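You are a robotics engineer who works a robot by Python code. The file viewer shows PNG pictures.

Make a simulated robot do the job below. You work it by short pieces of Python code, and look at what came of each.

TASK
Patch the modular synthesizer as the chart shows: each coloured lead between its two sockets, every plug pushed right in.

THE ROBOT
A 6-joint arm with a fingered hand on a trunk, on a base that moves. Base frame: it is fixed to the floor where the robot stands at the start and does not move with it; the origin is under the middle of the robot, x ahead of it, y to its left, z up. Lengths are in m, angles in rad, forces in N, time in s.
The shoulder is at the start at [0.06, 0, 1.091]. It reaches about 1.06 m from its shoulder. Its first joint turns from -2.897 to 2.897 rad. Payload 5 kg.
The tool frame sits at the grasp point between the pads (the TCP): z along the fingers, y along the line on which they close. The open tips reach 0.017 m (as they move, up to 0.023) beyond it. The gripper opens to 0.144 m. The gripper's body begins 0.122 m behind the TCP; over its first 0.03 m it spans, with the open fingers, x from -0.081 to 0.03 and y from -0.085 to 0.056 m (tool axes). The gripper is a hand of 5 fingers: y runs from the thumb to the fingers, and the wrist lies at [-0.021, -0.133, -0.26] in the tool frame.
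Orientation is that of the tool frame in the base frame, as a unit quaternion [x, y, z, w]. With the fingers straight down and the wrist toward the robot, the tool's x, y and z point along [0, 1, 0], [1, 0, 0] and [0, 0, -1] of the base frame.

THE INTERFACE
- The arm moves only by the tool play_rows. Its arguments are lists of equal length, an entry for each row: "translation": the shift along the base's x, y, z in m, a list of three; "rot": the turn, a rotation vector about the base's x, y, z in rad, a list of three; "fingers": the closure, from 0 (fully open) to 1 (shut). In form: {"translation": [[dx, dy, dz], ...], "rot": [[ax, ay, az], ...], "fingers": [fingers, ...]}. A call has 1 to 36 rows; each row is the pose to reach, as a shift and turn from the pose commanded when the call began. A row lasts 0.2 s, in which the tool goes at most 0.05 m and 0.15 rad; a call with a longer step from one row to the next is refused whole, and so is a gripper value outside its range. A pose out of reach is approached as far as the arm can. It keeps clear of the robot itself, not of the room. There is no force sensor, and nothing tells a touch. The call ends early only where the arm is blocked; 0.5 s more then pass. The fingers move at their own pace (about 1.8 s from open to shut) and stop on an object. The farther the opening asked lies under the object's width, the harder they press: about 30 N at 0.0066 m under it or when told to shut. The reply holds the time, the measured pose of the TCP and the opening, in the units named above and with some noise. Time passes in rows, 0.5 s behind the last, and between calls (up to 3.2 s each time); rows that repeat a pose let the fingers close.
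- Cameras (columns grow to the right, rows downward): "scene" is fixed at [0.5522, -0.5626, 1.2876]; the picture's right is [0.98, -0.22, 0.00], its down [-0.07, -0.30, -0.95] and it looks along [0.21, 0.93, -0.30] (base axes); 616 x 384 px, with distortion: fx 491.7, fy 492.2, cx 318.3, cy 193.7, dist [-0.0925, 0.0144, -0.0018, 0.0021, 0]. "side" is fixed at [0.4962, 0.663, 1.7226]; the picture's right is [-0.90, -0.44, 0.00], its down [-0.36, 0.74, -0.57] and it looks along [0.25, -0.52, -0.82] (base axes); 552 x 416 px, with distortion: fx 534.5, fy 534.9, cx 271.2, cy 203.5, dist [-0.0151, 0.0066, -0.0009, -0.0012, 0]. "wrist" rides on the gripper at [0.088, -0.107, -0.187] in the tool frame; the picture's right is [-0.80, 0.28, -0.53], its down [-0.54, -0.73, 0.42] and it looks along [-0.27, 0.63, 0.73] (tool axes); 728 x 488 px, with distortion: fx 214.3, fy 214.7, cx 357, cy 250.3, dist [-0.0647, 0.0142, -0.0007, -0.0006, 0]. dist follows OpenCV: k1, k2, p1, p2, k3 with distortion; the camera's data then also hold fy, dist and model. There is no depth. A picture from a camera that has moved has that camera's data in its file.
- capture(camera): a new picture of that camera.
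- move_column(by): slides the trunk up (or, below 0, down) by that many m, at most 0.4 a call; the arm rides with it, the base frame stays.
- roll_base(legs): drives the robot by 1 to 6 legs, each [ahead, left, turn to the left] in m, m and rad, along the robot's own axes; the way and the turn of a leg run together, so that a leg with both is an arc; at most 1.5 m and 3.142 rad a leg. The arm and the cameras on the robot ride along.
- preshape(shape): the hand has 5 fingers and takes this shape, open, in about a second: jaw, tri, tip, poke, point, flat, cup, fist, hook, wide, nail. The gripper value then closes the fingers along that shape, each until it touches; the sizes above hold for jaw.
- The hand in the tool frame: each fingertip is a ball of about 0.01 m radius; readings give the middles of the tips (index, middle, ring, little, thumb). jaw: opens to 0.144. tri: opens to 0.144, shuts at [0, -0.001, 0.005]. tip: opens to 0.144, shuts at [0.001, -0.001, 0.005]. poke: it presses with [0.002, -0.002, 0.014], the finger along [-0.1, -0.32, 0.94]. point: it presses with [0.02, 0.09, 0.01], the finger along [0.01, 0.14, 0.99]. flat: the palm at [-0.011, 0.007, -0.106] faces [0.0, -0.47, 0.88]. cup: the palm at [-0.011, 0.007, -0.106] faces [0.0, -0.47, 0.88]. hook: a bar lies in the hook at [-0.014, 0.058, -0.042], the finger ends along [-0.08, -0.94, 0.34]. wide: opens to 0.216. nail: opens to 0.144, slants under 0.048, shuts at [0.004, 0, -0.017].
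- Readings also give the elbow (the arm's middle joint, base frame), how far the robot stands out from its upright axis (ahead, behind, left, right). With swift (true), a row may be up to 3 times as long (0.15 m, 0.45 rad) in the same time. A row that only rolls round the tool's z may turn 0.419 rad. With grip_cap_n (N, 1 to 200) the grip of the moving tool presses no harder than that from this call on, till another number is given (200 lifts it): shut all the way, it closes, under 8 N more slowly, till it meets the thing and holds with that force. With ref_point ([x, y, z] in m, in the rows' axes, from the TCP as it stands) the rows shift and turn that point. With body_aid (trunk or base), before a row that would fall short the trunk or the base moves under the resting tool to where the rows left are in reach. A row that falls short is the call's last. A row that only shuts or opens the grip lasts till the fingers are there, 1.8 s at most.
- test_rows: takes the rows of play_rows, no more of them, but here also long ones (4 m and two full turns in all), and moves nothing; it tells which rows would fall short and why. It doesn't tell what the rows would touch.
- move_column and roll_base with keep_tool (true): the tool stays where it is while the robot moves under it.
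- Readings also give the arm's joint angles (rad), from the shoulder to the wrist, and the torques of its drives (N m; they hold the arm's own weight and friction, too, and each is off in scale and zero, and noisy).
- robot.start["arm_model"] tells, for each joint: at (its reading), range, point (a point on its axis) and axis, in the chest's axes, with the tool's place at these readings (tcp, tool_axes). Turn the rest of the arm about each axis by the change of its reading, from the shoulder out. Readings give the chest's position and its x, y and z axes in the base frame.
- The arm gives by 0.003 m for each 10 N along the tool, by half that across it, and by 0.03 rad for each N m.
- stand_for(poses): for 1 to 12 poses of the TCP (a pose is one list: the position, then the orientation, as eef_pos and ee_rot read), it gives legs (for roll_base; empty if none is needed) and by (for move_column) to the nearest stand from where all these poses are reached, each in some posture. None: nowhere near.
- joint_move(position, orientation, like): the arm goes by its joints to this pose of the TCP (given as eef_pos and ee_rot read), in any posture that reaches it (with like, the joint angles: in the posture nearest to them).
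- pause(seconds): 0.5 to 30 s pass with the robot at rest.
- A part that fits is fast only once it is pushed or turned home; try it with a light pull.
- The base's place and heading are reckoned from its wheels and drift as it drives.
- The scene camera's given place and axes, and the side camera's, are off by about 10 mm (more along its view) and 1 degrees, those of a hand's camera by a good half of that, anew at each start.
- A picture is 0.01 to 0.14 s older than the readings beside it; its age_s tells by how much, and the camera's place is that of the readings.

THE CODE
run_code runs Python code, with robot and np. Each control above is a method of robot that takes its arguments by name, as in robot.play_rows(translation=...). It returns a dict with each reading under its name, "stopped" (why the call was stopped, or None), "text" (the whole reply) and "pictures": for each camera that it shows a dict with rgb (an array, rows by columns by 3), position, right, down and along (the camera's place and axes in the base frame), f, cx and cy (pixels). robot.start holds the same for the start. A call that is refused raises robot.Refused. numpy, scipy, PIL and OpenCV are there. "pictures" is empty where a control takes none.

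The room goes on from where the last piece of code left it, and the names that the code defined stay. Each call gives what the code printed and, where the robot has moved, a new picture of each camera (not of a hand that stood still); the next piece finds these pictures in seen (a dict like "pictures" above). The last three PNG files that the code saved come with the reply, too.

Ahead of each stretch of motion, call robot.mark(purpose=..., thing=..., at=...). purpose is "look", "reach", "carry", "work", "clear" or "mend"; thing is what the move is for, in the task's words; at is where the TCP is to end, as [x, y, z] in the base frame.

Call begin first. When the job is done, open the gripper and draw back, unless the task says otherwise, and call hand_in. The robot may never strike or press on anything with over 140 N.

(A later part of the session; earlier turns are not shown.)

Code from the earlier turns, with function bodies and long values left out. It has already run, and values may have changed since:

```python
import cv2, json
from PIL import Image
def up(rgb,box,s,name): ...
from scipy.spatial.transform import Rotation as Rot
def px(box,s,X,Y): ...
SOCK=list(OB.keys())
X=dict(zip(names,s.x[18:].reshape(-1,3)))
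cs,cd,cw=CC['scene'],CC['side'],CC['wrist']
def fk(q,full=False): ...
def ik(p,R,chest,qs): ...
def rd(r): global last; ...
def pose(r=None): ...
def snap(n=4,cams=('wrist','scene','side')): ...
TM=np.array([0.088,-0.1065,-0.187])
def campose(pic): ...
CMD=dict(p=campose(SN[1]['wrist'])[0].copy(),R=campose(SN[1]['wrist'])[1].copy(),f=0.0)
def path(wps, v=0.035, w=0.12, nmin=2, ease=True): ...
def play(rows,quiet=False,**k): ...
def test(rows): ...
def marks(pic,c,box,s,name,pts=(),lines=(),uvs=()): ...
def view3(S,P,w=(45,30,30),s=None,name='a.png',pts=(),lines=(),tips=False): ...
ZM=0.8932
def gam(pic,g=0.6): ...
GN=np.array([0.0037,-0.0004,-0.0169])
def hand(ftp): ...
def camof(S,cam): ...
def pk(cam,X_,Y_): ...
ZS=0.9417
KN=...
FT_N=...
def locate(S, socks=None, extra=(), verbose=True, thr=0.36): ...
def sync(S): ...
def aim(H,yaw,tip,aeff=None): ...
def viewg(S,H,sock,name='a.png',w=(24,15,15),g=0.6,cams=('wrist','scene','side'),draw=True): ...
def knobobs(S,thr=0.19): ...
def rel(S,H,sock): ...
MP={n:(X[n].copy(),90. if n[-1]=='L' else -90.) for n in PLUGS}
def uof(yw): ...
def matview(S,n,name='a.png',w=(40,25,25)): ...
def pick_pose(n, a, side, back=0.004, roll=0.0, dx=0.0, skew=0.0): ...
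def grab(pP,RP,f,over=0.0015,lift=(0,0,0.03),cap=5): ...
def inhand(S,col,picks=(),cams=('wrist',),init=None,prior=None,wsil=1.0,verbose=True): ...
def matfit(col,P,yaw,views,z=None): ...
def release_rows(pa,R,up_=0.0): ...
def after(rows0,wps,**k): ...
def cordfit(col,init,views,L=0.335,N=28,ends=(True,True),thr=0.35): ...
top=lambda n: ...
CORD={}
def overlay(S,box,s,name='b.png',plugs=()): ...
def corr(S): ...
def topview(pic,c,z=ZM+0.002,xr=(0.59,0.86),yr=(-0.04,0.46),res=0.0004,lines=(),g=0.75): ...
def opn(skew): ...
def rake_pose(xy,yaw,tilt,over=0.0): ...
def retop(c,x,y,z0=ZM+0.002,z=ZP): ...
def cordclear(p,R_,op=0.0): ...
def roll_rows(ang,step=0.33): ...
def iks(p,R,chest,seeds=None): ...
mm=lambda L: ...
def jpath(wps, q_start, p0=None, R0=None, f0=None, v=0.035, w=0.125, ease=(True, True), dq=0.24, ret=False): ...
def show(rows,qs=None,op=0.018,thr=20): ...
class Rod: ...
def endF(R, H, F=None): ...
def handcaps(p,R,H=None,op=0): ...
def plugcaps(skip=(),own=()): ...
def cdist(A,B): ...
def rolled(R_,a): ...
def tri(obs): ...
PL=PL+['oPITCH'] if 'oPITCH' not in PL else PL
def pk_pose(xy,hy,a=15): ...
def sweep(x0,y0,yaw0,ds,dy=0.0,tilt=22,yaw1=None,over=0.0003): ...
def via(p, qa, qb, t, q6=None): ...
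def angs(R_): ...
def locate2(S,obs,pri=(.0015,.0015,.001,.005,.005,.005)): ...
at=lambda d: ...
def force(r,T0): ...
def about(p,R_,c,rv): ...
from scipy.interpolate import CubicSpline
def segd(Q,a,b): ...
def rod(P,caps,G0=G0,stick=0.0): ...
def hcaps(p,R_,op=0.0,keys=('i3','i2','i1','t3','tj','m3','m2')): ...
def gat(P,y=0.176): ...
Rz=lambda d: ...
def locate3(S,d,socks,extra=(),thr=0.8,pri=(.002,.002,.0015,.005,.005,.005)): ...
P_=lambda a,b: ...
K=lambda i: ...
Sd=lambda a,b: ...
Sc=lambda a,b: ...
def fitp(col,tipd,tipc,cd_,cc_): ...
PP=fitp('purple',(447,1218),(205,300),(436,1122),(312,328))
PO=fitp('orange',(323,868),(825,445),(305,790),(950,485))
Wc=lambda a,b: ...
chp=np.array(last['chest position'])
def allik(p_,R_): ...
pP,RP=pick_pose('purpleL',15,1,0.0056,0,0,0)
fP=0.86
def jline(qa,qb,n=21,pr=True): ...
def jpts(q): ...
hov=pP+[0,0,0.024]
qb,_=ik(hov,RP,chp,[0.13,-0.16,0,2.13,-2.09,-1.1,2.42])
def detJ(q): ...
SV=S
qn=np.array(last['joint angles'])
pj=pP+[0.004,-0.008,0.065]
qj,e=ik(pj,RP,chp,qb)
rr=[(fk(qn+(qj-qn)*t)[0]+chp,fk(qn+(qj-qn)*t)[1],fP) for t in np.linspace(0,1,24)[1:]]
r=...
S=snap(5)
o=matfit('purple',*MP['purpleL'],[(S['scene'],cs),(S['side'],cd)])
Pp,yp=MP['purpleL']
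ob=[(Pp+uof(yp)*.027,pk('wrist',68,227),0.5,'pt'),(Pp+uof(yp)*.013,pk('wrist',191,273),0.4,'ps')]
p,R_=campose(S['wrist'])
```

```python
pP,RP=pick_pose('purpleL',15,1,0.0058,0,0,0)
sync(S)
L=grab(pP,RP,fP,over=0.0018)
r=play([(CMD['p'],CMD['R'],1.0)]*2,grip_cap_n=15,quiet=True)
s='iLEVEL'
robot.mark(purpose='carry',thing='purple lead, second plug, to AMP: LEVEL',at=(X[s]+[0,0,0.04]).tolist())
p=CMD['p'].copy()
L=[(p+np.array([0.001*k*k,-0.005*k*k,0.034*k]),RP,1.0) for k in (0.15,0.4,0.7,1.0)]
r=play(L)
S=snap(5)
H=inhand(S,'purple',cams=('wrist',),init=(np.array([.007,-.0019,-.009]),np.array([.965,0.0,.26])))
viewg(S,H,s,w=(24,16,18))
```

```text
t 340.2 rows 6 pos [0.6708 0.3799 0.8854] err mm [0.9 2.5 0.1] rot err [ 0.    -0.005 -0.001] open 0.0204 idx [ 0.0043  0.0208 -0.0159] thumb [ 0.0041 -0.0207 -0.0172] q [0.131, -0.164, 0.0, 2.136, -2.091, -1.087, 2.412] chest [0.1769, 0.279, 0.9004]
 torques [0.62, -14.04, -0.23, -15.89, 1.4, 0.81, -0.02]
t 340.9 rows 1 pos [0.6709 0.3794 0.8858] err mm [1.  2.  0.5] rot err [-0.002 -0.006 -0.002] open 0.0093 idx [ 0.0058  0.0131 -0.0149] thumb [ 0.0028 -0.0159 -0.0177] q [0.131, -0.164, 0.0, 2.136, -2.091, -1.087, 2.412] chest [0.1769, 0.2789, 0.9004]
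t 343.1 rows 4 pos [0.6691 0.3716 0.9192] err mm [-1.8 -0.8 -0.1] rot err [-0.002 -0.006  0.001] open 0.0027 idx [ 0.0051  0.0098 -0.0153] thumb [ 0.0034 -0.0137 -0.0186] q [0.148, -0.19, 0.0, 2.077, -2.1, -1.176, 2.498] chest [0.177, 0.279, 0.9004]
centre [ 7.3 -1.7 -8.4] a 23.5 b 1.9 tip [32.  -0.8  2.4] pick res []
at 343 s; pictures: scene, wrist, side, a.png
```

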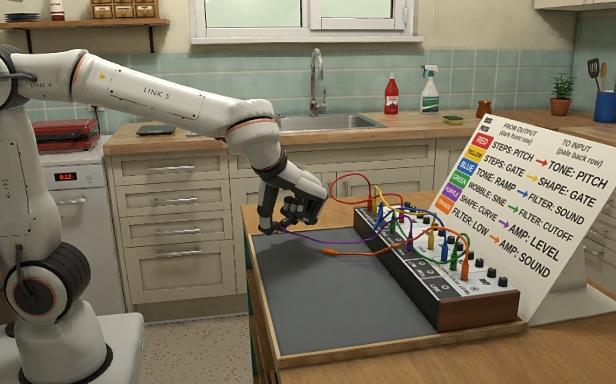

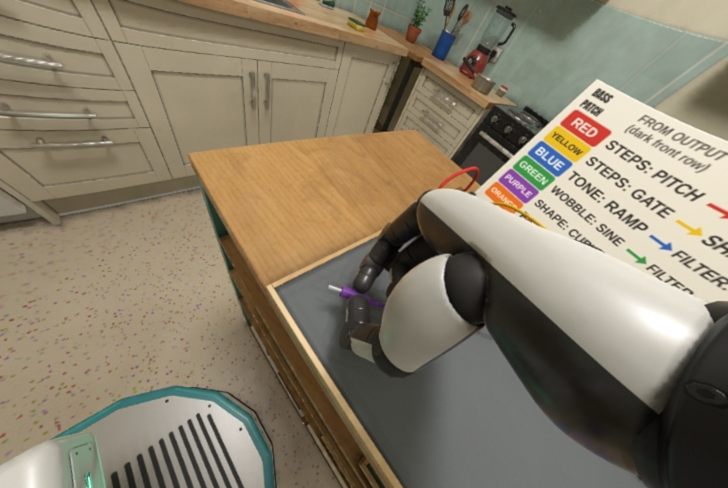

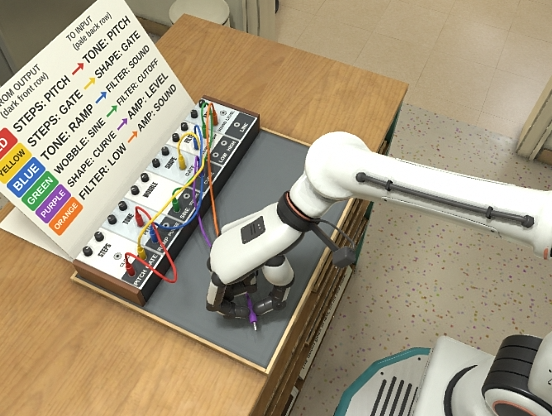

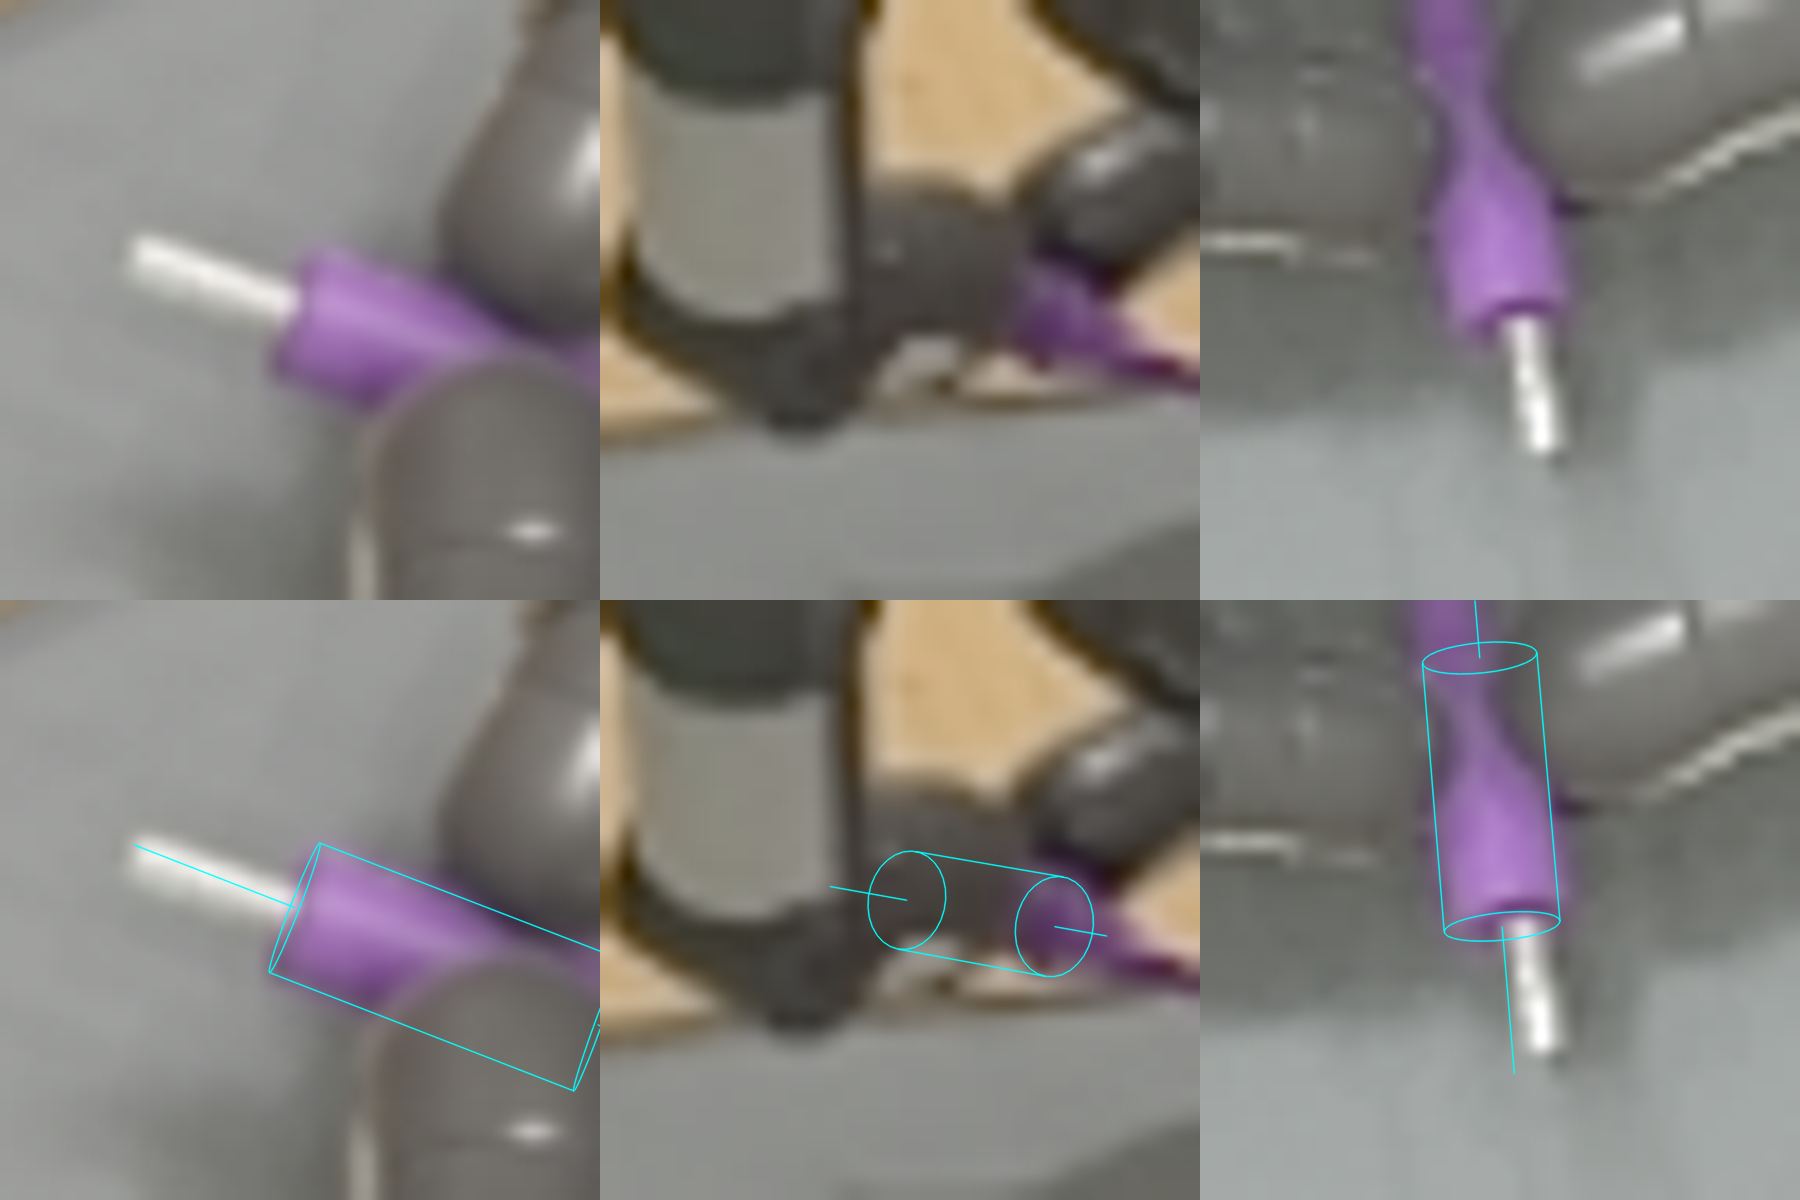

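```python
pw=[('wrist',.027,pk('wrist',128,252),0.3),('wrist',.013,pk('wrist',296,308),0.3),('side',.027,pk('side',1543,455),0.4),('side',.013,pk('side',1519,316),0.4),('scene',-.013,pk('scene',1058,320),0.5)]
pic=S['wrist']; pic['orig']={k:np.array(pic[k]) for k in('position','right','down','along')}; pic['position']=pic['orig']['position']+[0.0012,0.0008,0.0008]
H=inhand(S,'purple',picks=pw,cams=('wrist',),init=H,wsil=0.5)
MP.pop('purpleL',None)
pF,RF=aim(H,118,X[s]+[-0.002,-0.002,0.010],20)
qa=np.array(last['joint angles']); qb,e=ik(pF,RF,chp,[0.73,0.95,0,0.74,-1.03,-2.34,0.87]); print(qb.round(2),e)
w=[]
for p_,t in (((0.69,0.33,0.965),0.13),((0.74,0.20,1.01),0.42),((0.795,0.06,1.012),0.72),(pF+[-0.055,-0.018,0.012],0.9)):
    a,R_,q=via(np.array(p_),qa,qb,t); w.append((a,R_,1.0,q)); print(angs(R_))
w+=[(pF+[-0.016,-0.008,0.003],RF,1.0),(pF,RF,1.0)]
rows,qs=jpath(w,qa,v=[0.026,0.032,0.032,0.026,0.018,0.008],w=0.115,ret=True)
show(rows,qs,thr=12); print([float(round((p_+R_@(H[0]+H[1]*.027))[2]-ZS,3)) for p_,R_,_ in rows]); print([(p_+R_@TM).round(3).tolist() for p_,R_,_ in rows[::3]]); test(rows)
```

```text
centre [  7.9  -2.8 -10.2] a 15.5 b -3.4 tip [33.8 -4.4 -3. ] pick res [[-0.1, -0.1], [-0.2, 0.3], [-0.4, -0.4], [-0.5, -0.4], [0.3, -0.3]]
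[ 0.73  0.98  0.    0.64 -0.92 -2.41  1.05] 1.3952231048828285e-12
yaw 40 tilt 11 roll 7
yaw 55 tilt -3 roll 21
yaw 83 tilt -33 roll 26
yaw 105 tilt -57 roll 16
0 [0.673 0.368 0.925] 1.0 [ 0.16 -0.18  2.06 -2.08 -1.2   2.48] 0 {} {}
1 [0.679 0.356 0.938] 1.0 [ 0.2  -0.18  2.03 -2.04 -1.24  2.42] 0 {} {}
2 [0.686 0.339 0.955] 1.0 [ 0.25 -0.17  2.   -1.98 -1.3   2.35] 0 {} {}
3 [0.694 0.32  0.974] 1.0 [ 0.31 -0.16  1.96 -1.92 -1.37  2.27] 0 {} {}
4 [0.704 0.295 0.987] 1.0 [ 0.38 -0.13  1.91 -1.84 -1.44  2.18] 0 {} {}
5 [0.715 0.268 0.996] 1.0 [ 0.45 -0.08  1.86 -1.77 -1.52  2.1 ] 0 {} {}
6 [0.725 0.24  1.002] 1.0 [ 0.51 -0.03  1.8  -1.71 -1.59  2.01] 0 {} {}
7 [0.735 0.212 1.007] 1.0 [ 0.57  0.03  1.75 -1.64 -1.66  1.93] 0 {} {}
8 [0.746 0.184 1.013] 1.0 [ 0.62  0.09  1.69 -1.56 -1.74  1.84] 0 {} {}
9 [0.755 0.155 1.017] 1.0 [ 0.68  0.15  1.63 -1.49 -1.81  1.76] 0 {} {}
10 [0.764 0.126 1.017] 1.0 [ 0.72  0.21  1.57 -1.43 -1.88  1.67] 0 {} {}
11 [0.773 0.097 1.016] 1.0 [ 0.77  0.28  1.5  -1.36 -1.95  1.59] 0 {} {}
12 [0.784 0.072 1.014] 1.0 [ 0.79  0.35  1.43 -1.3  -2.02  1.51] 0 {} {}
13 [0.798 0.058 1.012] 1.0 [ 0.8   0.42  1.36 -1.24 -2.08  1.45] 0 {} {}
14 [0.814 0.047 1.009] 1.0 [ 0.8   0.5   1.28 -1.19 -2.13  1.38] 0 {} {}
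15 [0.832 0.034 1.005] 1.0 [ 0.8   0.58  1.19 -1.14 -2.18  1.32] 0 {} {}
16 [0.848 0.022 1.   ] 1.0 [ 0.8   0.66  1.09 -1.1  -2.23  1.27] 0 {} {}
17 [0.862 0.011 0.996] 1.0 [ 0.8   0.73  1.   -1.05 -2.28  1.21] 0 {} {}
18 [0.874 0.006 0.993] 1.0 [ 0.8   0.79  0.92 -1.01 -2.32  1.16] 0 {} {}
19 [0.884 0.007 0.991] 1.0 [ 0.79  0.84  0.84 -0.97 -2.37  1.11] 0 {} {}
20 [0.895 0.013 0.989] 1.0 [ 0.77  0.9   0.77 -0.93 -2.42  1.07] 0 {} {}
21 [0.907 0.02  0.985] 1.0 [ 0.75  0.94  0.7  -0.91 -2.45  1.04] 0 {} {}
22 [0.914 0.023 0.982] 1.0 [ 0.74  0.97  0.66 -0.91 -2.44  1.04] 0 {} {}
23 [0.919 0.026 0.982] 1.0 [ 0.73  0.98  0.65 -0.92 -2.42  1.04] 0 {} {}
24 [0.921 0.027 0.983] 1.0 [ 0.73  0.98  0.65 -0.92 -2.41  1.05] 0 {} {}
[-0.006, 0.007, 0.023, 0.04, 0.052, 0.059, 0.063, 0.066, 0.07, 0.07, 0.068, 0.064, 0.059, 0.053, 0.048, 0.041, 0.034, 0.028, 0.023, 0.02, 0.016, 0.012, 0.01, 0.009, 0.01]
[[0.561, 0.337, 1.126], [0.556, 0.273, 1.154], [0.563, 0.171, 1.153], [0.572, 0.064, 1.127], [0.59, -0.04, 1.077], [0.648, -0.106, 1.027], [0.71, -0.159, 0.983], [0.775, -0.17, 0.96], [0.789, -0.163, 0.958]]
every row is in reach
fingertips at the last pose, as now bent (base frame): [[0.902, 0.029, 0.983], [0.857, -0.012, 1.021], [0.858, -0.016, 1.047], [0.859, -0.019, 1.064], [0.911, 0.007, 0.984]]
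at 343 s; pictures: scene, wrist, side
```

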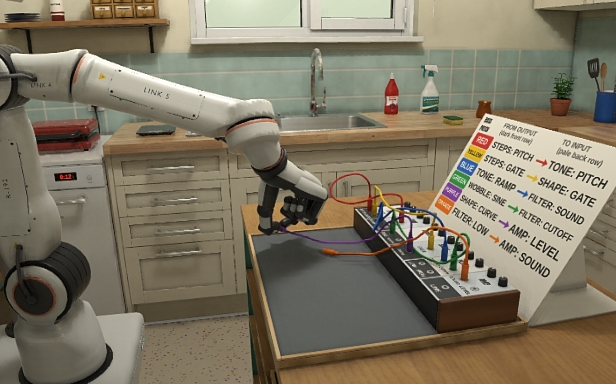

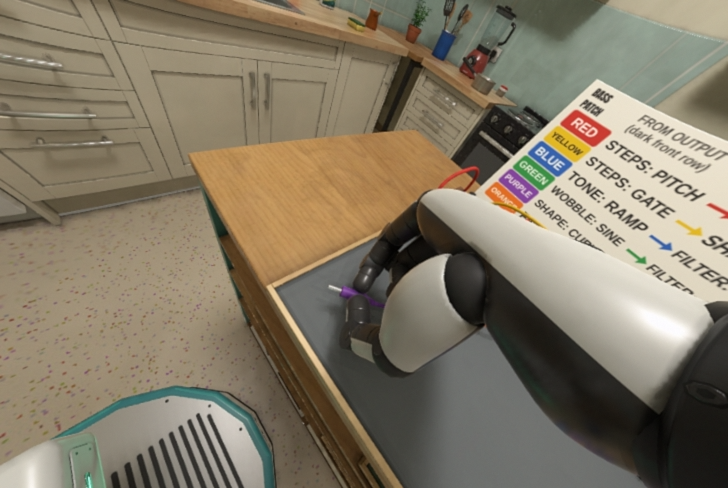

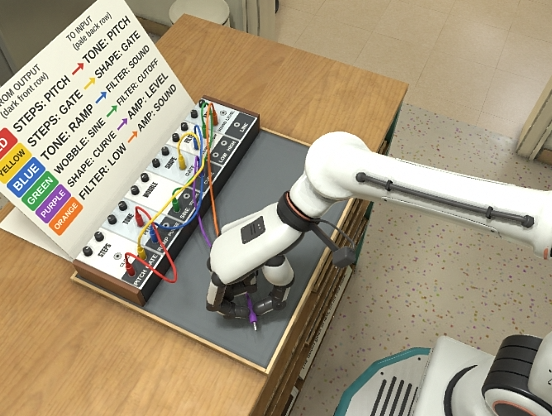

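```python
locate(SV,socks=[n for n in SOCK if n not in PL],extra=knobobs(SV,0.3))
V3=[(SV['side'],cd),(SV['scene'],cs),(SV['wrist'],camof(SV,'wrist'))]
e=PO[0]-PO[1]*0.022
ini=[X['iASOUND']+[0,0,0.035],X['iASOUND']+[0.002,0.008,0.06],[0.90,0.10,1.005],[0.865,0.15,0.98],[0.825,0.21,0.93],[0.79,0.26,0.905],e]
CORD['orange']=cordfit('orange',ini,V3,ends=(True,False))
for c_ in ('green','blue','yellow'): CORD[c_]=cordfit(c_,CORD[c_][[0,3,6,9,12,15,18,21,24,27]],V3)
ini=[X['oCURVE']+[0,0,0.035],X['oCURVE']+[-0.002,0.006,0.058],[0.845,0.215,0.99],[0.80,0.255,0.935],[0.75,0.29,0.903],[0.70,0.335,0.897],PP[0]-PP[1]*0.022]
CORD['purple']=cordfit('purple',ini,V3,ends=(True,False))
for c_ in ('orange','purple','green'): print(c_,((CORD[c_]-[0,0,ZS])*1e3).round(0).astype(int).tolist())
a=marks(dict(rgb=gam(SV['side'],0.8)),cd,(130,80,280,330),4,None,lines=[CORD[k] for k in CORD])
b=marks(dict(rgb=gam(SV['scene'],0.7)),cs,(320,170,490,295),8,None,lines=[CORD[k] for k in CORD])
Image.fromarray(np.concatenate([a,b],1)).save('a.png')
```

```text
locate [-0.5 -0.9 -1.4  1.1  3.   1.3] {'oPULSE': [0.2, -0.1], 'oHIGH': [0.0, -0.1], 'k1': [-0.3, 0.3], 'k2': [-0.2, -0.9], 'k3': [0.0, -0.1], 'k4': [0.1, 0.2], 'k5': [0.2, -0.0], 'k6': [0.1, -0.0], 'k9': [0.2, 0.1], 'k10': [-0.6, 0.5]}
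orange len 0.328
green len 0.276
blue len 0.316
yellow len 0.326
purple len 0.319
orange [[911, 53, 35], [913, 53, 47], [912, 58, 58], [908, 66, 65], [904, 77, 69], [899, 88, 70], [894, 99, 69], [889, 110, 66], [884, 120, 62], [880, 129, 55], [875, 137, 47], [870, 145, 39], [865, 153, 32], [860, 162, 25], [854, 171, 18], [849, 180, 12], [844, 189, 5], [838, 198, -1], [833, 206, -8], [827, 215, -14], [821, 223, -19], [814, 232, -24], [807, 241, -27], [800, 251, -30], [793, 260, -33], [785, 269, -37], [778, 278, -41], [769, 285, -46]]
purple [[871, 176, 35], [871, 179, 47], [867, 186, 55], [861, 195, 57], [855, 204, 54], [849, 213, 48], [843, 221, 41], [838, 228, 33], [832, 234, 25], [826, 239, 16], [820, 243, 7], [813, 247, -2], [806, 252, -9], [798, 258, -16], [790, 264, -22], [781, 270, -26], [772, 277, -31], [763, 283, -35], [754, 290, -39], [745, 297, -42], [737, 304, -45], [728, 312, -47], [719, 320, -48], [711, 329, -48], [702, 337, -47], [694, 346, -46], [686, 355, -45], [679, 364, -44]]
green [[911, 90, 35], [913, 91, 45], [911, 87, 53], [907, 79, 57], [904, 72, 53], [904, 68, 45], [905, 69, 35], [904, 73, 26], [902, 80, 19], [898, 88, 14], [894, 97, 11], [890, 106, 8], [887, 115, 6], [885, 126, 4], [883, 136, 3], [881, 146, 1], [881, 157, 0], [881, 168, -1], [882, 178, -1], [881, 189, 2], [879, 198, 7], [876, 206, 13], [873, 214, 19], [871, 223, 25], [870, 232, 30], [870, 242, 34], [870, 252, 36], [870, 262, 35]]
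at 343 s; pictures: a.png
```

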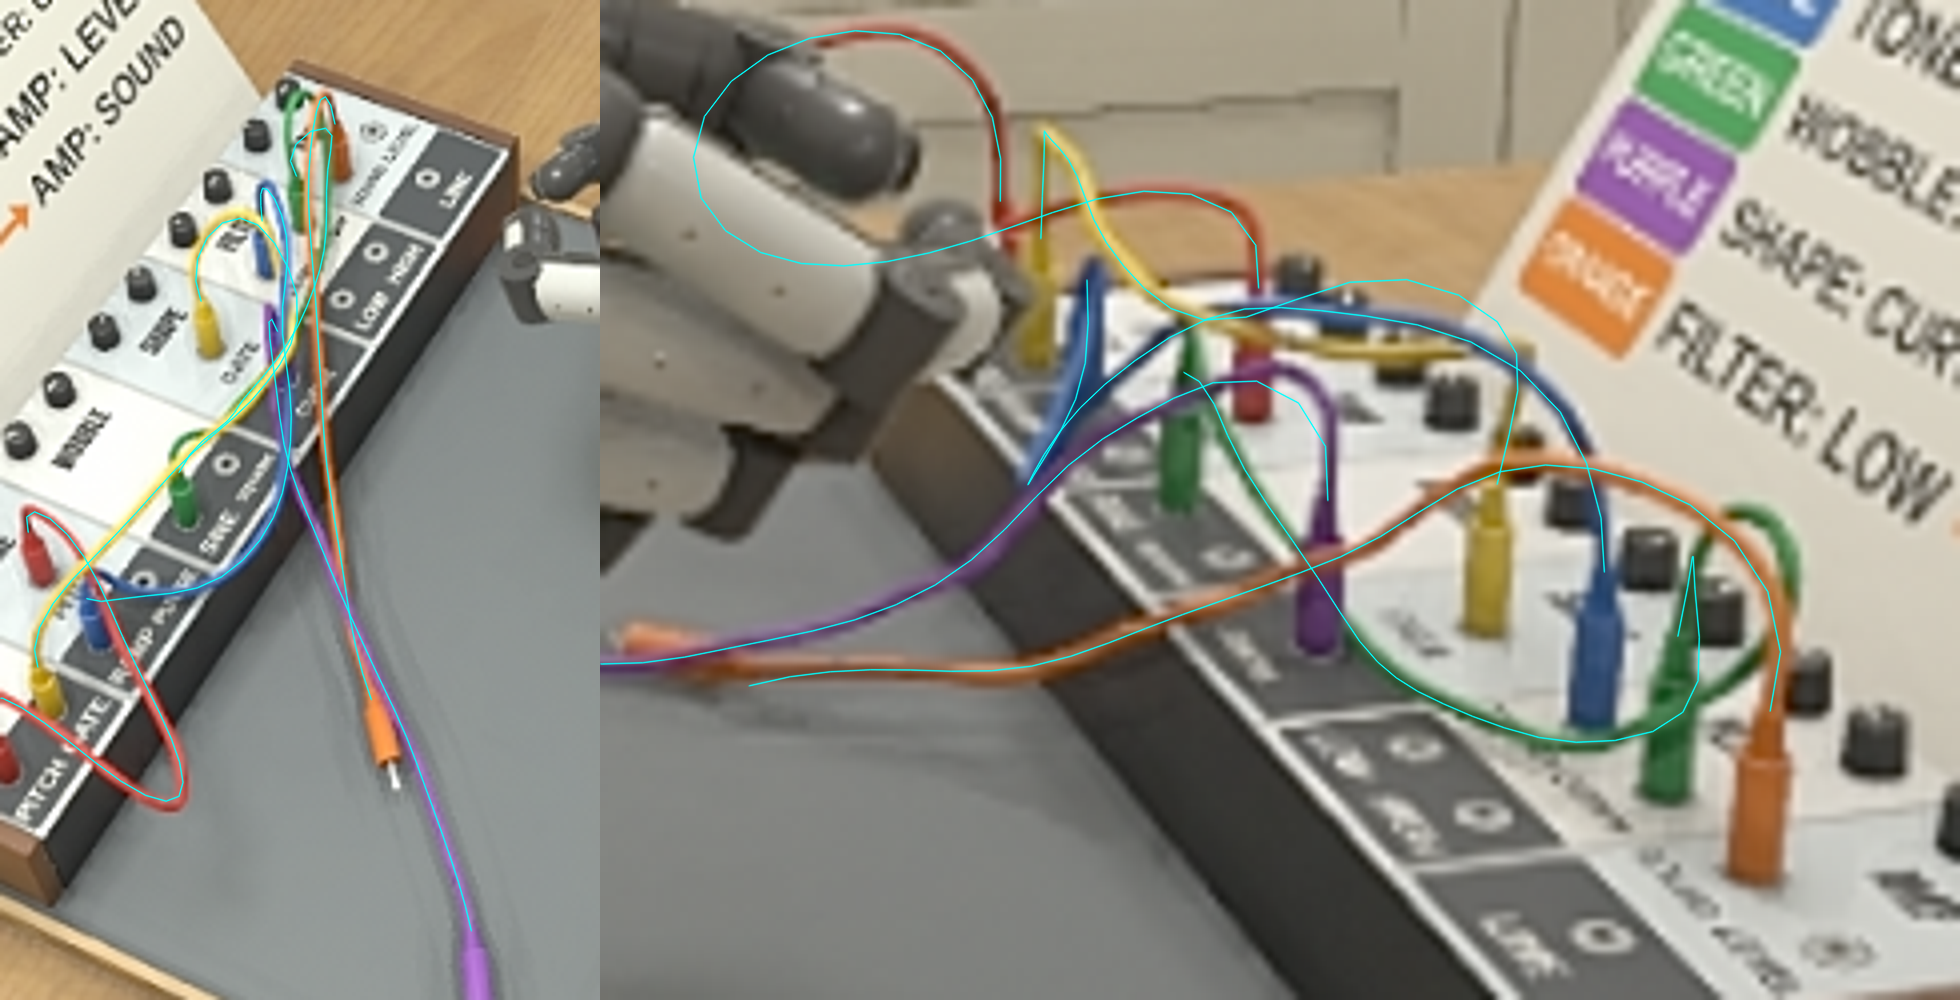

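```python
import time
from scipy.optimize import minimize
NS=20; LC=0.33; l_=LC/NS
def expm(w):
    th=np.linalg.norm(w,axis=-1)[...,None,None]+1e-12; K=np.zeros(w.shape[:-1]+(3,3)); K[...,0,1]=-w[...,2];K[...,0,2]=w[...,1];K[...,1,0]=w[...,2];K[...,1,2]=-w[...,0];K[...,2,0]=-w[...,1];K[...,2,1]=w[...,0]
    return np.eye(3)+np.sin(th)/th*K+(1-np.cos(th))/th**2*(K@K)
def chain(W,P0):
    E=expm(W); B=len(W); Rc_=np.tile(np.eye(3),(B,1,1)); P=[np.tile(P0,(B,1))]
    for i in range(NS): Rc_=Rc_@E[:,i]; P.append(P[-1]+Rc_[:,:,2]*l_)
    return np.stack(P,1),Rc_
def rodE(W,P0,Pe,Re,ell,caps,tw):
    P,Rl=chain(W,P0); k=np.array([1,1,tw]); En=0.5*(W**2*k).sum((1,2))+0.5*(W[:,0]**2*k).sum(1)
    if Pe is not None:
        we=Rot.from_matrix(np.swapaxes(Rl,1,2)@Re).as_rotvec(); En+=(we**2*k).sum(1)+0.5*((P[:,-1]-Pe)**2).sum(1)/0.004**2
    En+=l_*l_/ell**3*P[:,:,2].sum(1)
    Q=np.concatenate([P[:,1:],(P[:,1:]+P[:,:-1])/2],1); kc=0.5/0.008**2
    En+=kc*(np.minimum(Q[...,2]-ZM-0.002,0)**2).sum(1)
    q=np.stack([np.abs(Q[...,0]-0.9075)-0.066,np.abs(Q[...,1]-0.211)-0.2185,Q[...,2]-ZS],-1); d=np.linalg.norm(np.maximum(q,0),axis=-1)+np.minimum(q.max(-1),0)
    En+=kc*(np.minimum(d-0.002,0)**2).sum(1)
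    if caps is not None:
        a,b,r_=caps; ab=b-a; D=Q[:,:,None]-a; t=np.clip((D*ab).sum(-1)/((ab*ab).sum(-1)+1e-12),0,1); d=np.linalg.norm(D-t[...,None]*ab,axis=-1)-r_-0.002
        En+=kc*(np.minimum(d,0)**2).sum((1,2))
    return En
def rodsolve(W,P0,Pe,Re,ell,caps=None,tw=1.0,it=120):
    n=W.size; I=np.r_[np.zeros((1,n)),np.eye(n)*1e-6]
    def fg(x):
        En=rodE((x+I).reshape(-1,NS,3),P0,Pe,Re,ell,caps,tw); return En[0],(En[1:]-En[0])/1e-6
    return minimize(fg,W.ravel(),jac=True,method='L-BFGS-B',options=dict(maxiter=it,maxcor=30)).x.reshape(NS,3)
def W_of(Pl):
    s_=np.r_[0,np.cumsum(np.linalg.norm(np.diff(Pl,axis=0),axis=1))]; Q=CubicSpline(s_,Pl)(np.linspace(0,s_[-1],NS+1)); T=np.diff(Q,axis=0); T/=np.linalg.norm(T,axis=1)[:,None]; Rc_=np.eye(3); W=[]
    for t in T:
        v=Rc_.T@t; ax=np.cross([0,0,1.],v); w_=ax/(np.linalg.norm(ax)+1e-9)*np.arccos(np.clip(v[2],-1,1)); W.append(w_); Rc_=Rc_@expm(w_)
    return np.array(W)
t0=time.time()
for ell in (0.04,0.055,0.075):
    W=rodsolve(W_of(CORD['orange']),CORD['orange'][0],None,None,ell,it=300); P=chain(W[None],CORD['orange'][0])[0][0]; print(ell,((P[::2]-[0,0,ZS])*1e3).round(0).astype(int).tolist(),time.time()-t0)
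```

```text
0.04 [[911, 53, 35], [890, 65, 51], [866, 79, 33], [848, 88, 8], [830, 96, -19], [806, 105, -39], [776, 115, -47], [745, 127, -47], [714, 138, -47], [683, 149, -47], [651, 160, -47]] 0.5231461524963379
0.055 [[911, 53, 35], [895, 68, 56], [873, 88, 45], [856, 103, 21], [840, 117, -4], [821, 132, -27], [798, 151, -42], [773, 171, -47], [748, 193, -47], [723, 215, -47], [699, 237, -47]] 1.1017398834228516
0.075 [[911, 53, 35], [903, 67, 62], [886, 95, 65], [871, 120, 51], [858, 142, 30], [846, 163, 7], [833, 185, -14], [819, 209, -31], [803, 236, -42], [786, 264, -46], [769, 292, -47]] 1.37608003616333
at 343 s; pictures: none, as the robot has not moved
```

```python
ELL=0.08
def obst(p_=None,R_=None,cords=('blue','orange'),plugs=None):
    a=[];b=[];r_=[]
    for n in (plugs or ['oCURVE','iGATE','iFSOUND','iCUTOFF','iASOUND','oSINE']): a.append(X[n]); b.append(X[n]+[0,0,0.024]); r_.append(0.0055)
    for c_ in cords:
        Q=CORD[c_][::3]
        for u_,v_ in zip(Q[:-1],Q[1:]): a.append(u_); b.append(v_); r_.append(0.005)
    if p_ is not None:
        for k,(u_,v_,rr_) in hand(FT_N).items():
            if k in('i2','i1','m2','m1','r2','r1','l2','l1','palmB','t2'): a.append(p_+R_@u_); b.append(p_+R_@v_); r_.append(rr_)
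    return np.array(a),np.array(b),np.array(r_)
def simcarry(col,root,rows,H,tw=1.0,cords=('blue','orange'),step=2,roll0=0.0):
    P0=X[root]+[0,0,0.035]; W=W_of(CORD[col]); p_,R_=CMD['p'],CMD['R']; out=[]
    _,Rl=chain(W[None],P0); Rl=Rl[0]; z=R_@H[1]; x_=Rl[:,0]-z*(Rl[:,0]@z); x_/=np.linalg.norm(x_); Rt=R_.T@np.c_[x_,np.cross(z,x_),z]@expm(np.array([0,0,np.radians(roll0)]))
    for p_,R_,_ in [(p_,R_,1)]+rows[::step]+[rows[-1]]:
        W=rodsolve(W,P0,p_+R_@(H[0]-H[1]*0.022),R_@Rt,ELL,obst(p_,R_,cords),tw,it=80); out.append(chain(W[None],P0)[0][0])
    W2=rodsolve(W,P0,p_+R_@(H[0]-H[1]*0.022),R_@Rt,ELL,obst(None,None,cords),tw,it=200); out.append(chain(W2[None],P0)[0][0]); print('twist deg',np.degrees(W2[:,2].sum()).round())
    return out
pS,RS=aim(H,118,X[s]+[0,0,-0.014],20)
t0=time.time(); o1=simcarry('purple','oCURVE',rows+[(pS,RS,1)],H); print(time.time()-t0)
print(((o1[-1]-[0,0,ZS])*1e3).round(0).astype(int).tolist())
def plotc(cur,name='a.png'):
    im=np.full((900,1500,3),255,np.uint8); sc=2.0e3
    f1=lambda P:np.c_[(0.45-P[:,1])*sc,(1.0-P[:,0])*sc].astype(np.int32); f2=lambda P:np.c_[1050+(P[:,0]-0.75)*sc,700-(P[:,2]-ZM)*sc].astype(np.int32)
    cv2.polylines(im,[f1(np.array([[0.841,-0.007,0],[0.841,0.43,0],[0.974,0.43,0],[0.974,-0.007,0]]))],True,(0,0,0)); cv2.polylines(im,[f2(np.array([[0.6,0,ZM],[0.841,0,ZM],[0.841,0,ZS],[0.974,0,ZS]]))],False,(0,0,0))
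    for n in SOCK: cv2.circle(im,tuple(int(v) for v in f1(X[n][None])[0]),11,(90,90,90),1)
    cc=dict(red=(220,0,0),green=(0,150,0),blue=(0,60,220),yellow=(200,180,0),orange=(255,120,0),purple=(200,160,220))
    for k,Q in CORD.items():
        for f in (f1,f2): cv2.polylines(im,[f(Q)],False,cc[k],2,cv2.LINE_AA)
    for i,Q in enumerate(cur):
        for f in (f1,f2): cv2.polylines(im,[f(Q)],False,(120,0,160),4 if i==len(cur)-1 else 1,cv2.LINE_AA)
    Image.fromarray(im).save(name)
plotc(o1[::2]+o1[-1:])
```

```text
twist deg 194.0
16.615142345428467
[[871, 176, 35], [874, 174, 51], [883, 169, 64], [895, 163, 73], [909, 156, 79], [923, 149, 81], [938, 141, 82], [953, 133, 82], [966, 124, 83], [978, 112, 85], [987, 99, 88], [992, 83, 91], [991, 67, 95], [986, 52, 97], [976, 39, 97], [963, 29, 95], [949, 23, 88], [935, 21, 79], [925, 21, 66], [918, 21, 51], [915, 22, 35]]
at 343 s; pictures: a.png
```

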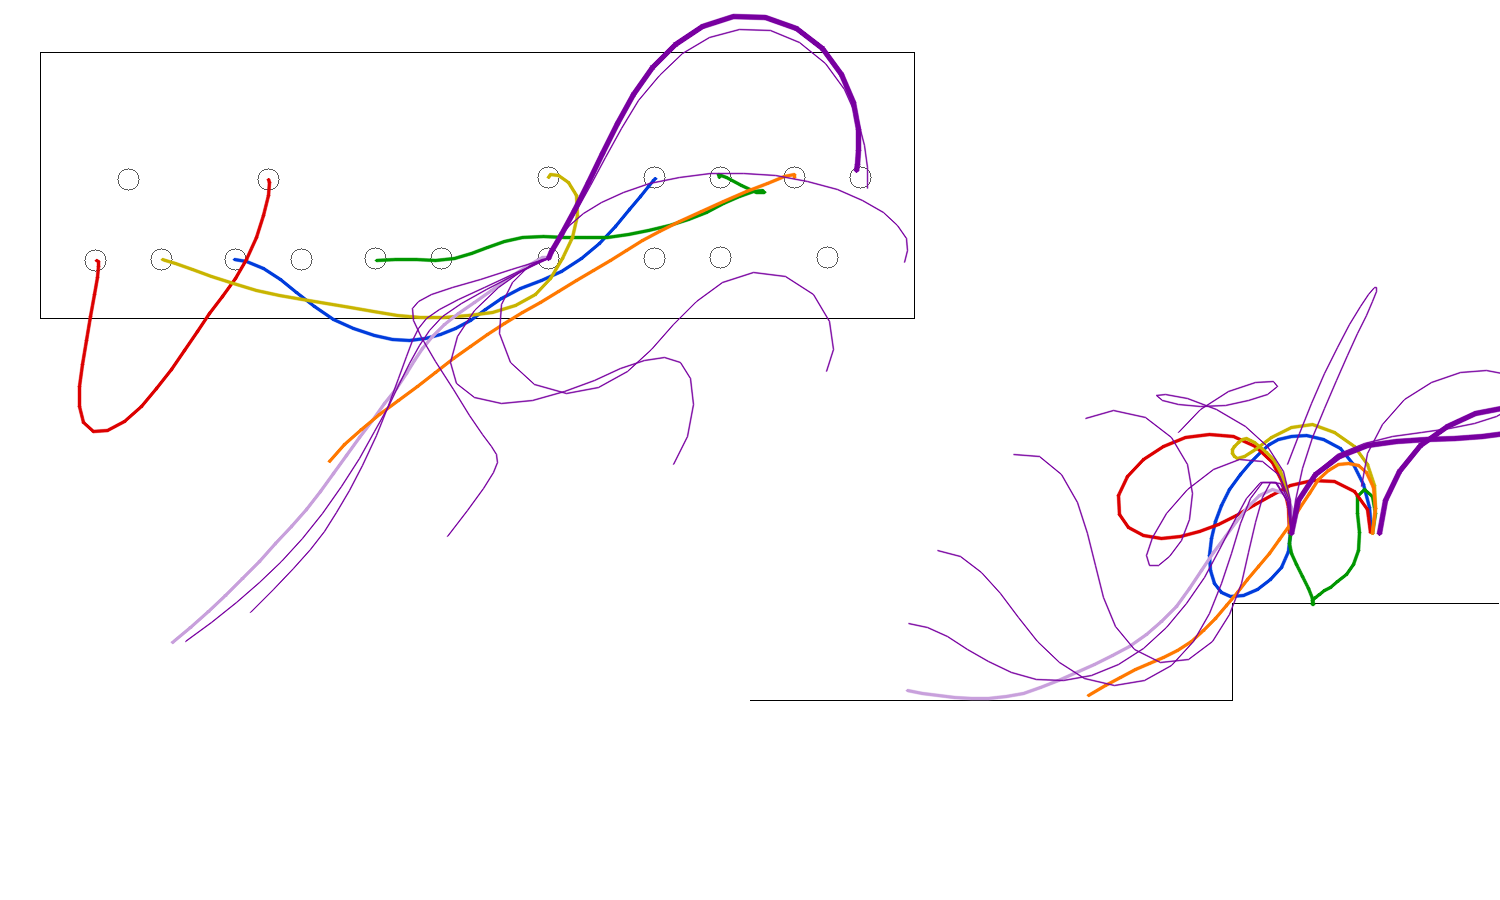

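```python
robot.mark(purpose='carry',thing='purple lead, second plug, to AMP: LEVEL',at=pF.tolist())
r=play(rows)
S=snap(5)
bx=(280,200,420,390); cw=camof(S,'wrist')
marks(dict(rgb=gam(S['wrist'],0.55)),cw,bx,7,'b.png',pts=[X[n]+[0,0,h] for n in PL for h in (0,0.026)]+[X[n] for n in ('iLEVEL','oLINE','oHIGH','oLOW')]+[np.array(k)+[0,0,0.007] for k in KN])
viewg(S,H,s,w=(24,20,16))
```

```text
t 349.0 rows 25 pos [0.9205 0.0276 0.9819] err mm [-0.4  0.8 -0.8] rot err [ 0.003 -0.001 -0.002] open 0.0013 idx [ 0.0051  0.0098 -0.0153] thumb [ 0.0034 -0.0137 -0.0186] q [0.738, 0.963, 0.0, 0.672, -0.927, -2.407, 1.03] chest [0.1768, 0.2794, 0.9]
at 349 s; pictures: scene, wrist, side, b.png, a.png
```

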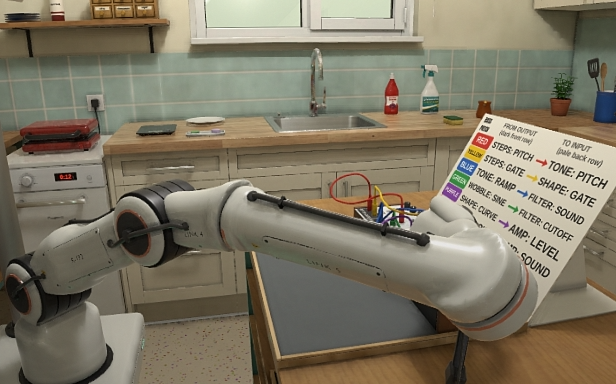

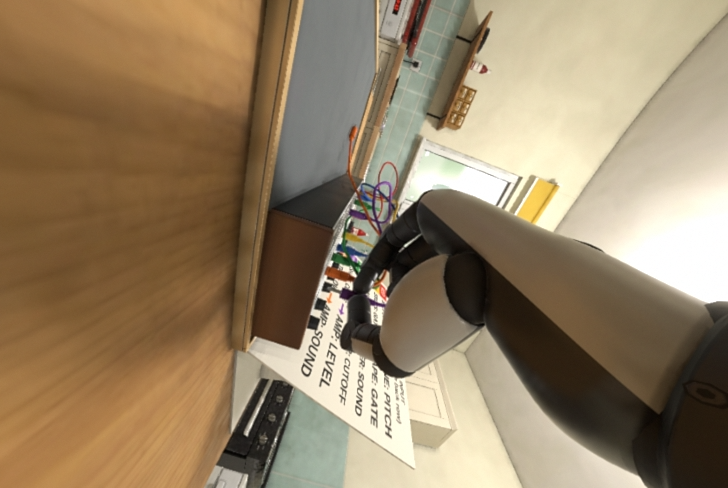

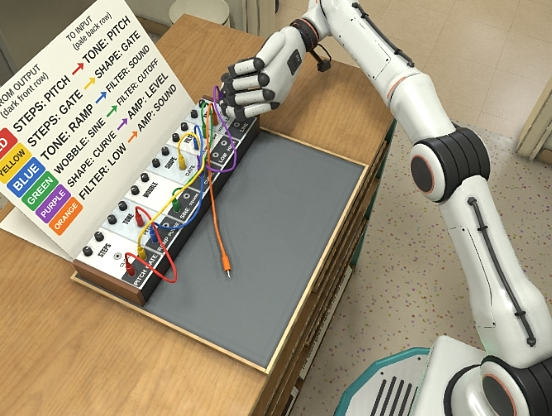

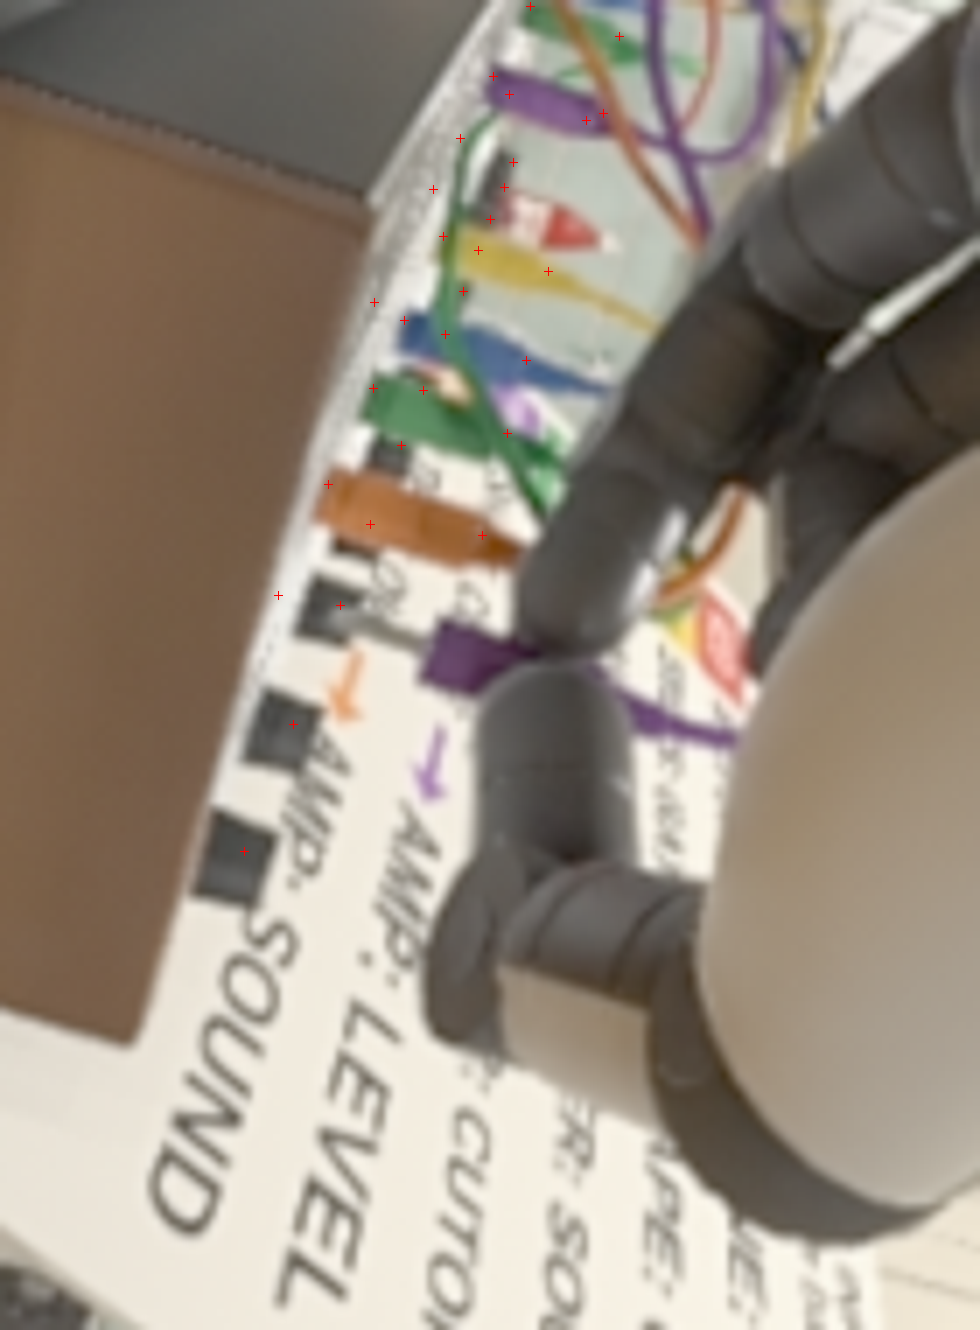

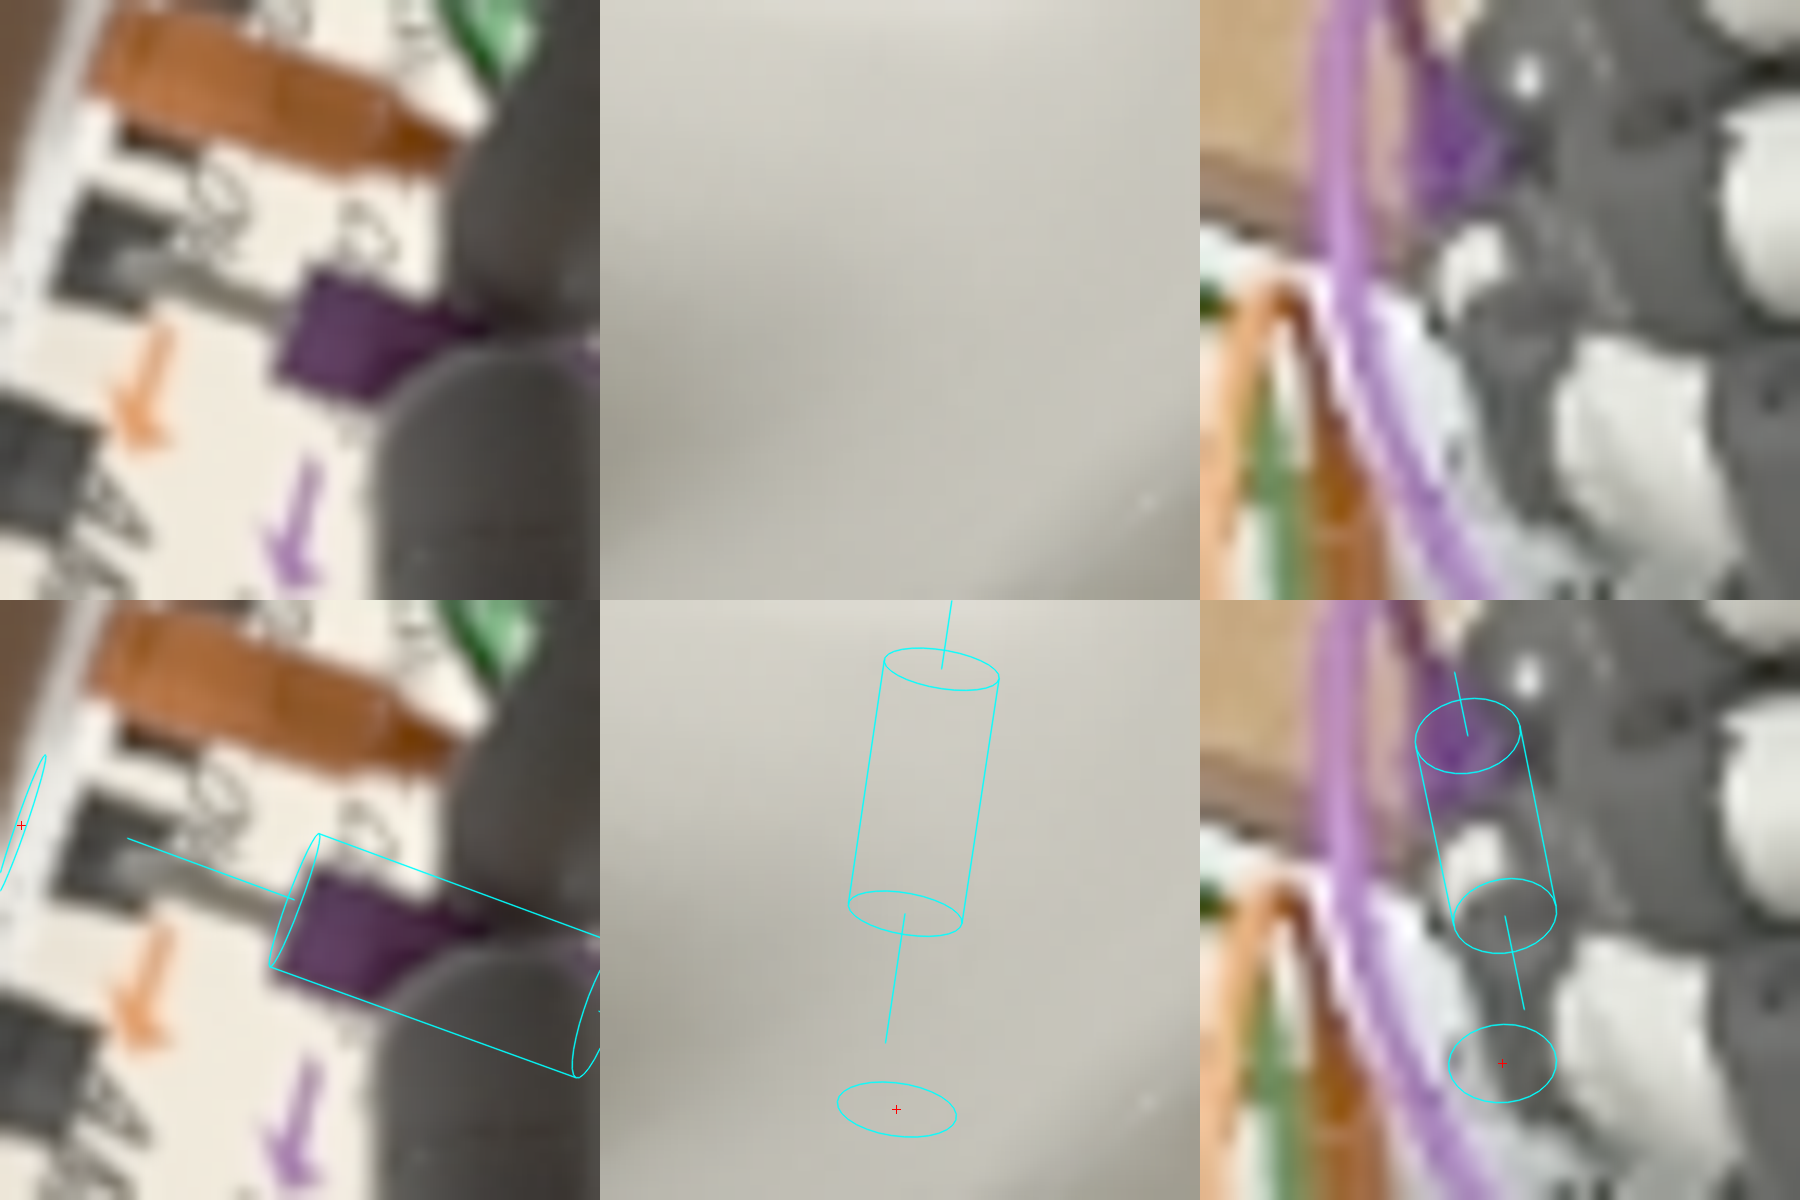

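```python
P_=lambda a,b:px(bx,7,a,b)
obs=[(K(0),P_(233,859),0.4,'k0'),(K(1),P_(282,732),0.4,'k1'),(K(2),P_(328,611),0.6,'k2'),(X['iASOUND'],P_(322,493),0.5,'asB'),(X['iASOUND']+[0,0,0.026],P_(478,541),0.5,'asT'),(X['iCUTOFF'],P_(367,397),0.6,'cutB'),(X['iFSOUND'],P_(402,328),0.6,'fsB'),(X['oCURVE'],P_(489,85),0.6,'cvB'),(X['oCURVE']+[0,0,0.026],P_(602,120),0.8,'cvT')]
locate2(S,obs,pri=(.0025,.0025,.0015,.005,.005,.005)); COR=corr(S)
pw=[('wrist',.027,pk('wrist',116,261),0.5),('wrist',.013,pk('wrist',294,322),0.3),('wrist',-.022,P_(668,722),0.8),('side',-.013,pk('side',1463,143),0.5)]
H2=inhand(S,'purple',picks=pw,cams=(),init=H,prior=np.array([.002,.0015,.0015,.12,.06]))
viewg(S,H2,s,w=(24,20,16),cams=('wrist','side'),g=0.7); rel(S,H2,s)
up(gam(S['side'],0.8),(160,60,280,230),8,'b.png')
```

```text
locate [-1.3  1.1  0.8 -1.9 -4.2  2.2] sd [0.9 1.1 0.3 4.2 6.  4.8] {'k0': [0.2, 0.1], 'k1': [0.4, -0.1], 'k2': [0.7, 0.2], 'asB': [-0.2, -0.1], 'asT': [-0.5, 0.3], 'cutB': [-0.1, -0.2], 'fsB': [-0.5, -0.2], 'cvB': [0.1, -0.3], 'cvT': [-0.4, 0.1]}
centre [ 7.1 -3.4 -9.5] a 17.4 b -5.2 tip [32.7 -5.8 -1.4] pick res [[0.6, 0.4], [-0.1, -0.2], [-0.9, -0.1], [0.2, -0.3]]
tip-socket [-1.56 -0.44  9.52] lean deg [-1.2 -2.8] hand-cmd [-2.   1.9 -0.8]
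at 349 s; pictures: a.png, b.png
```

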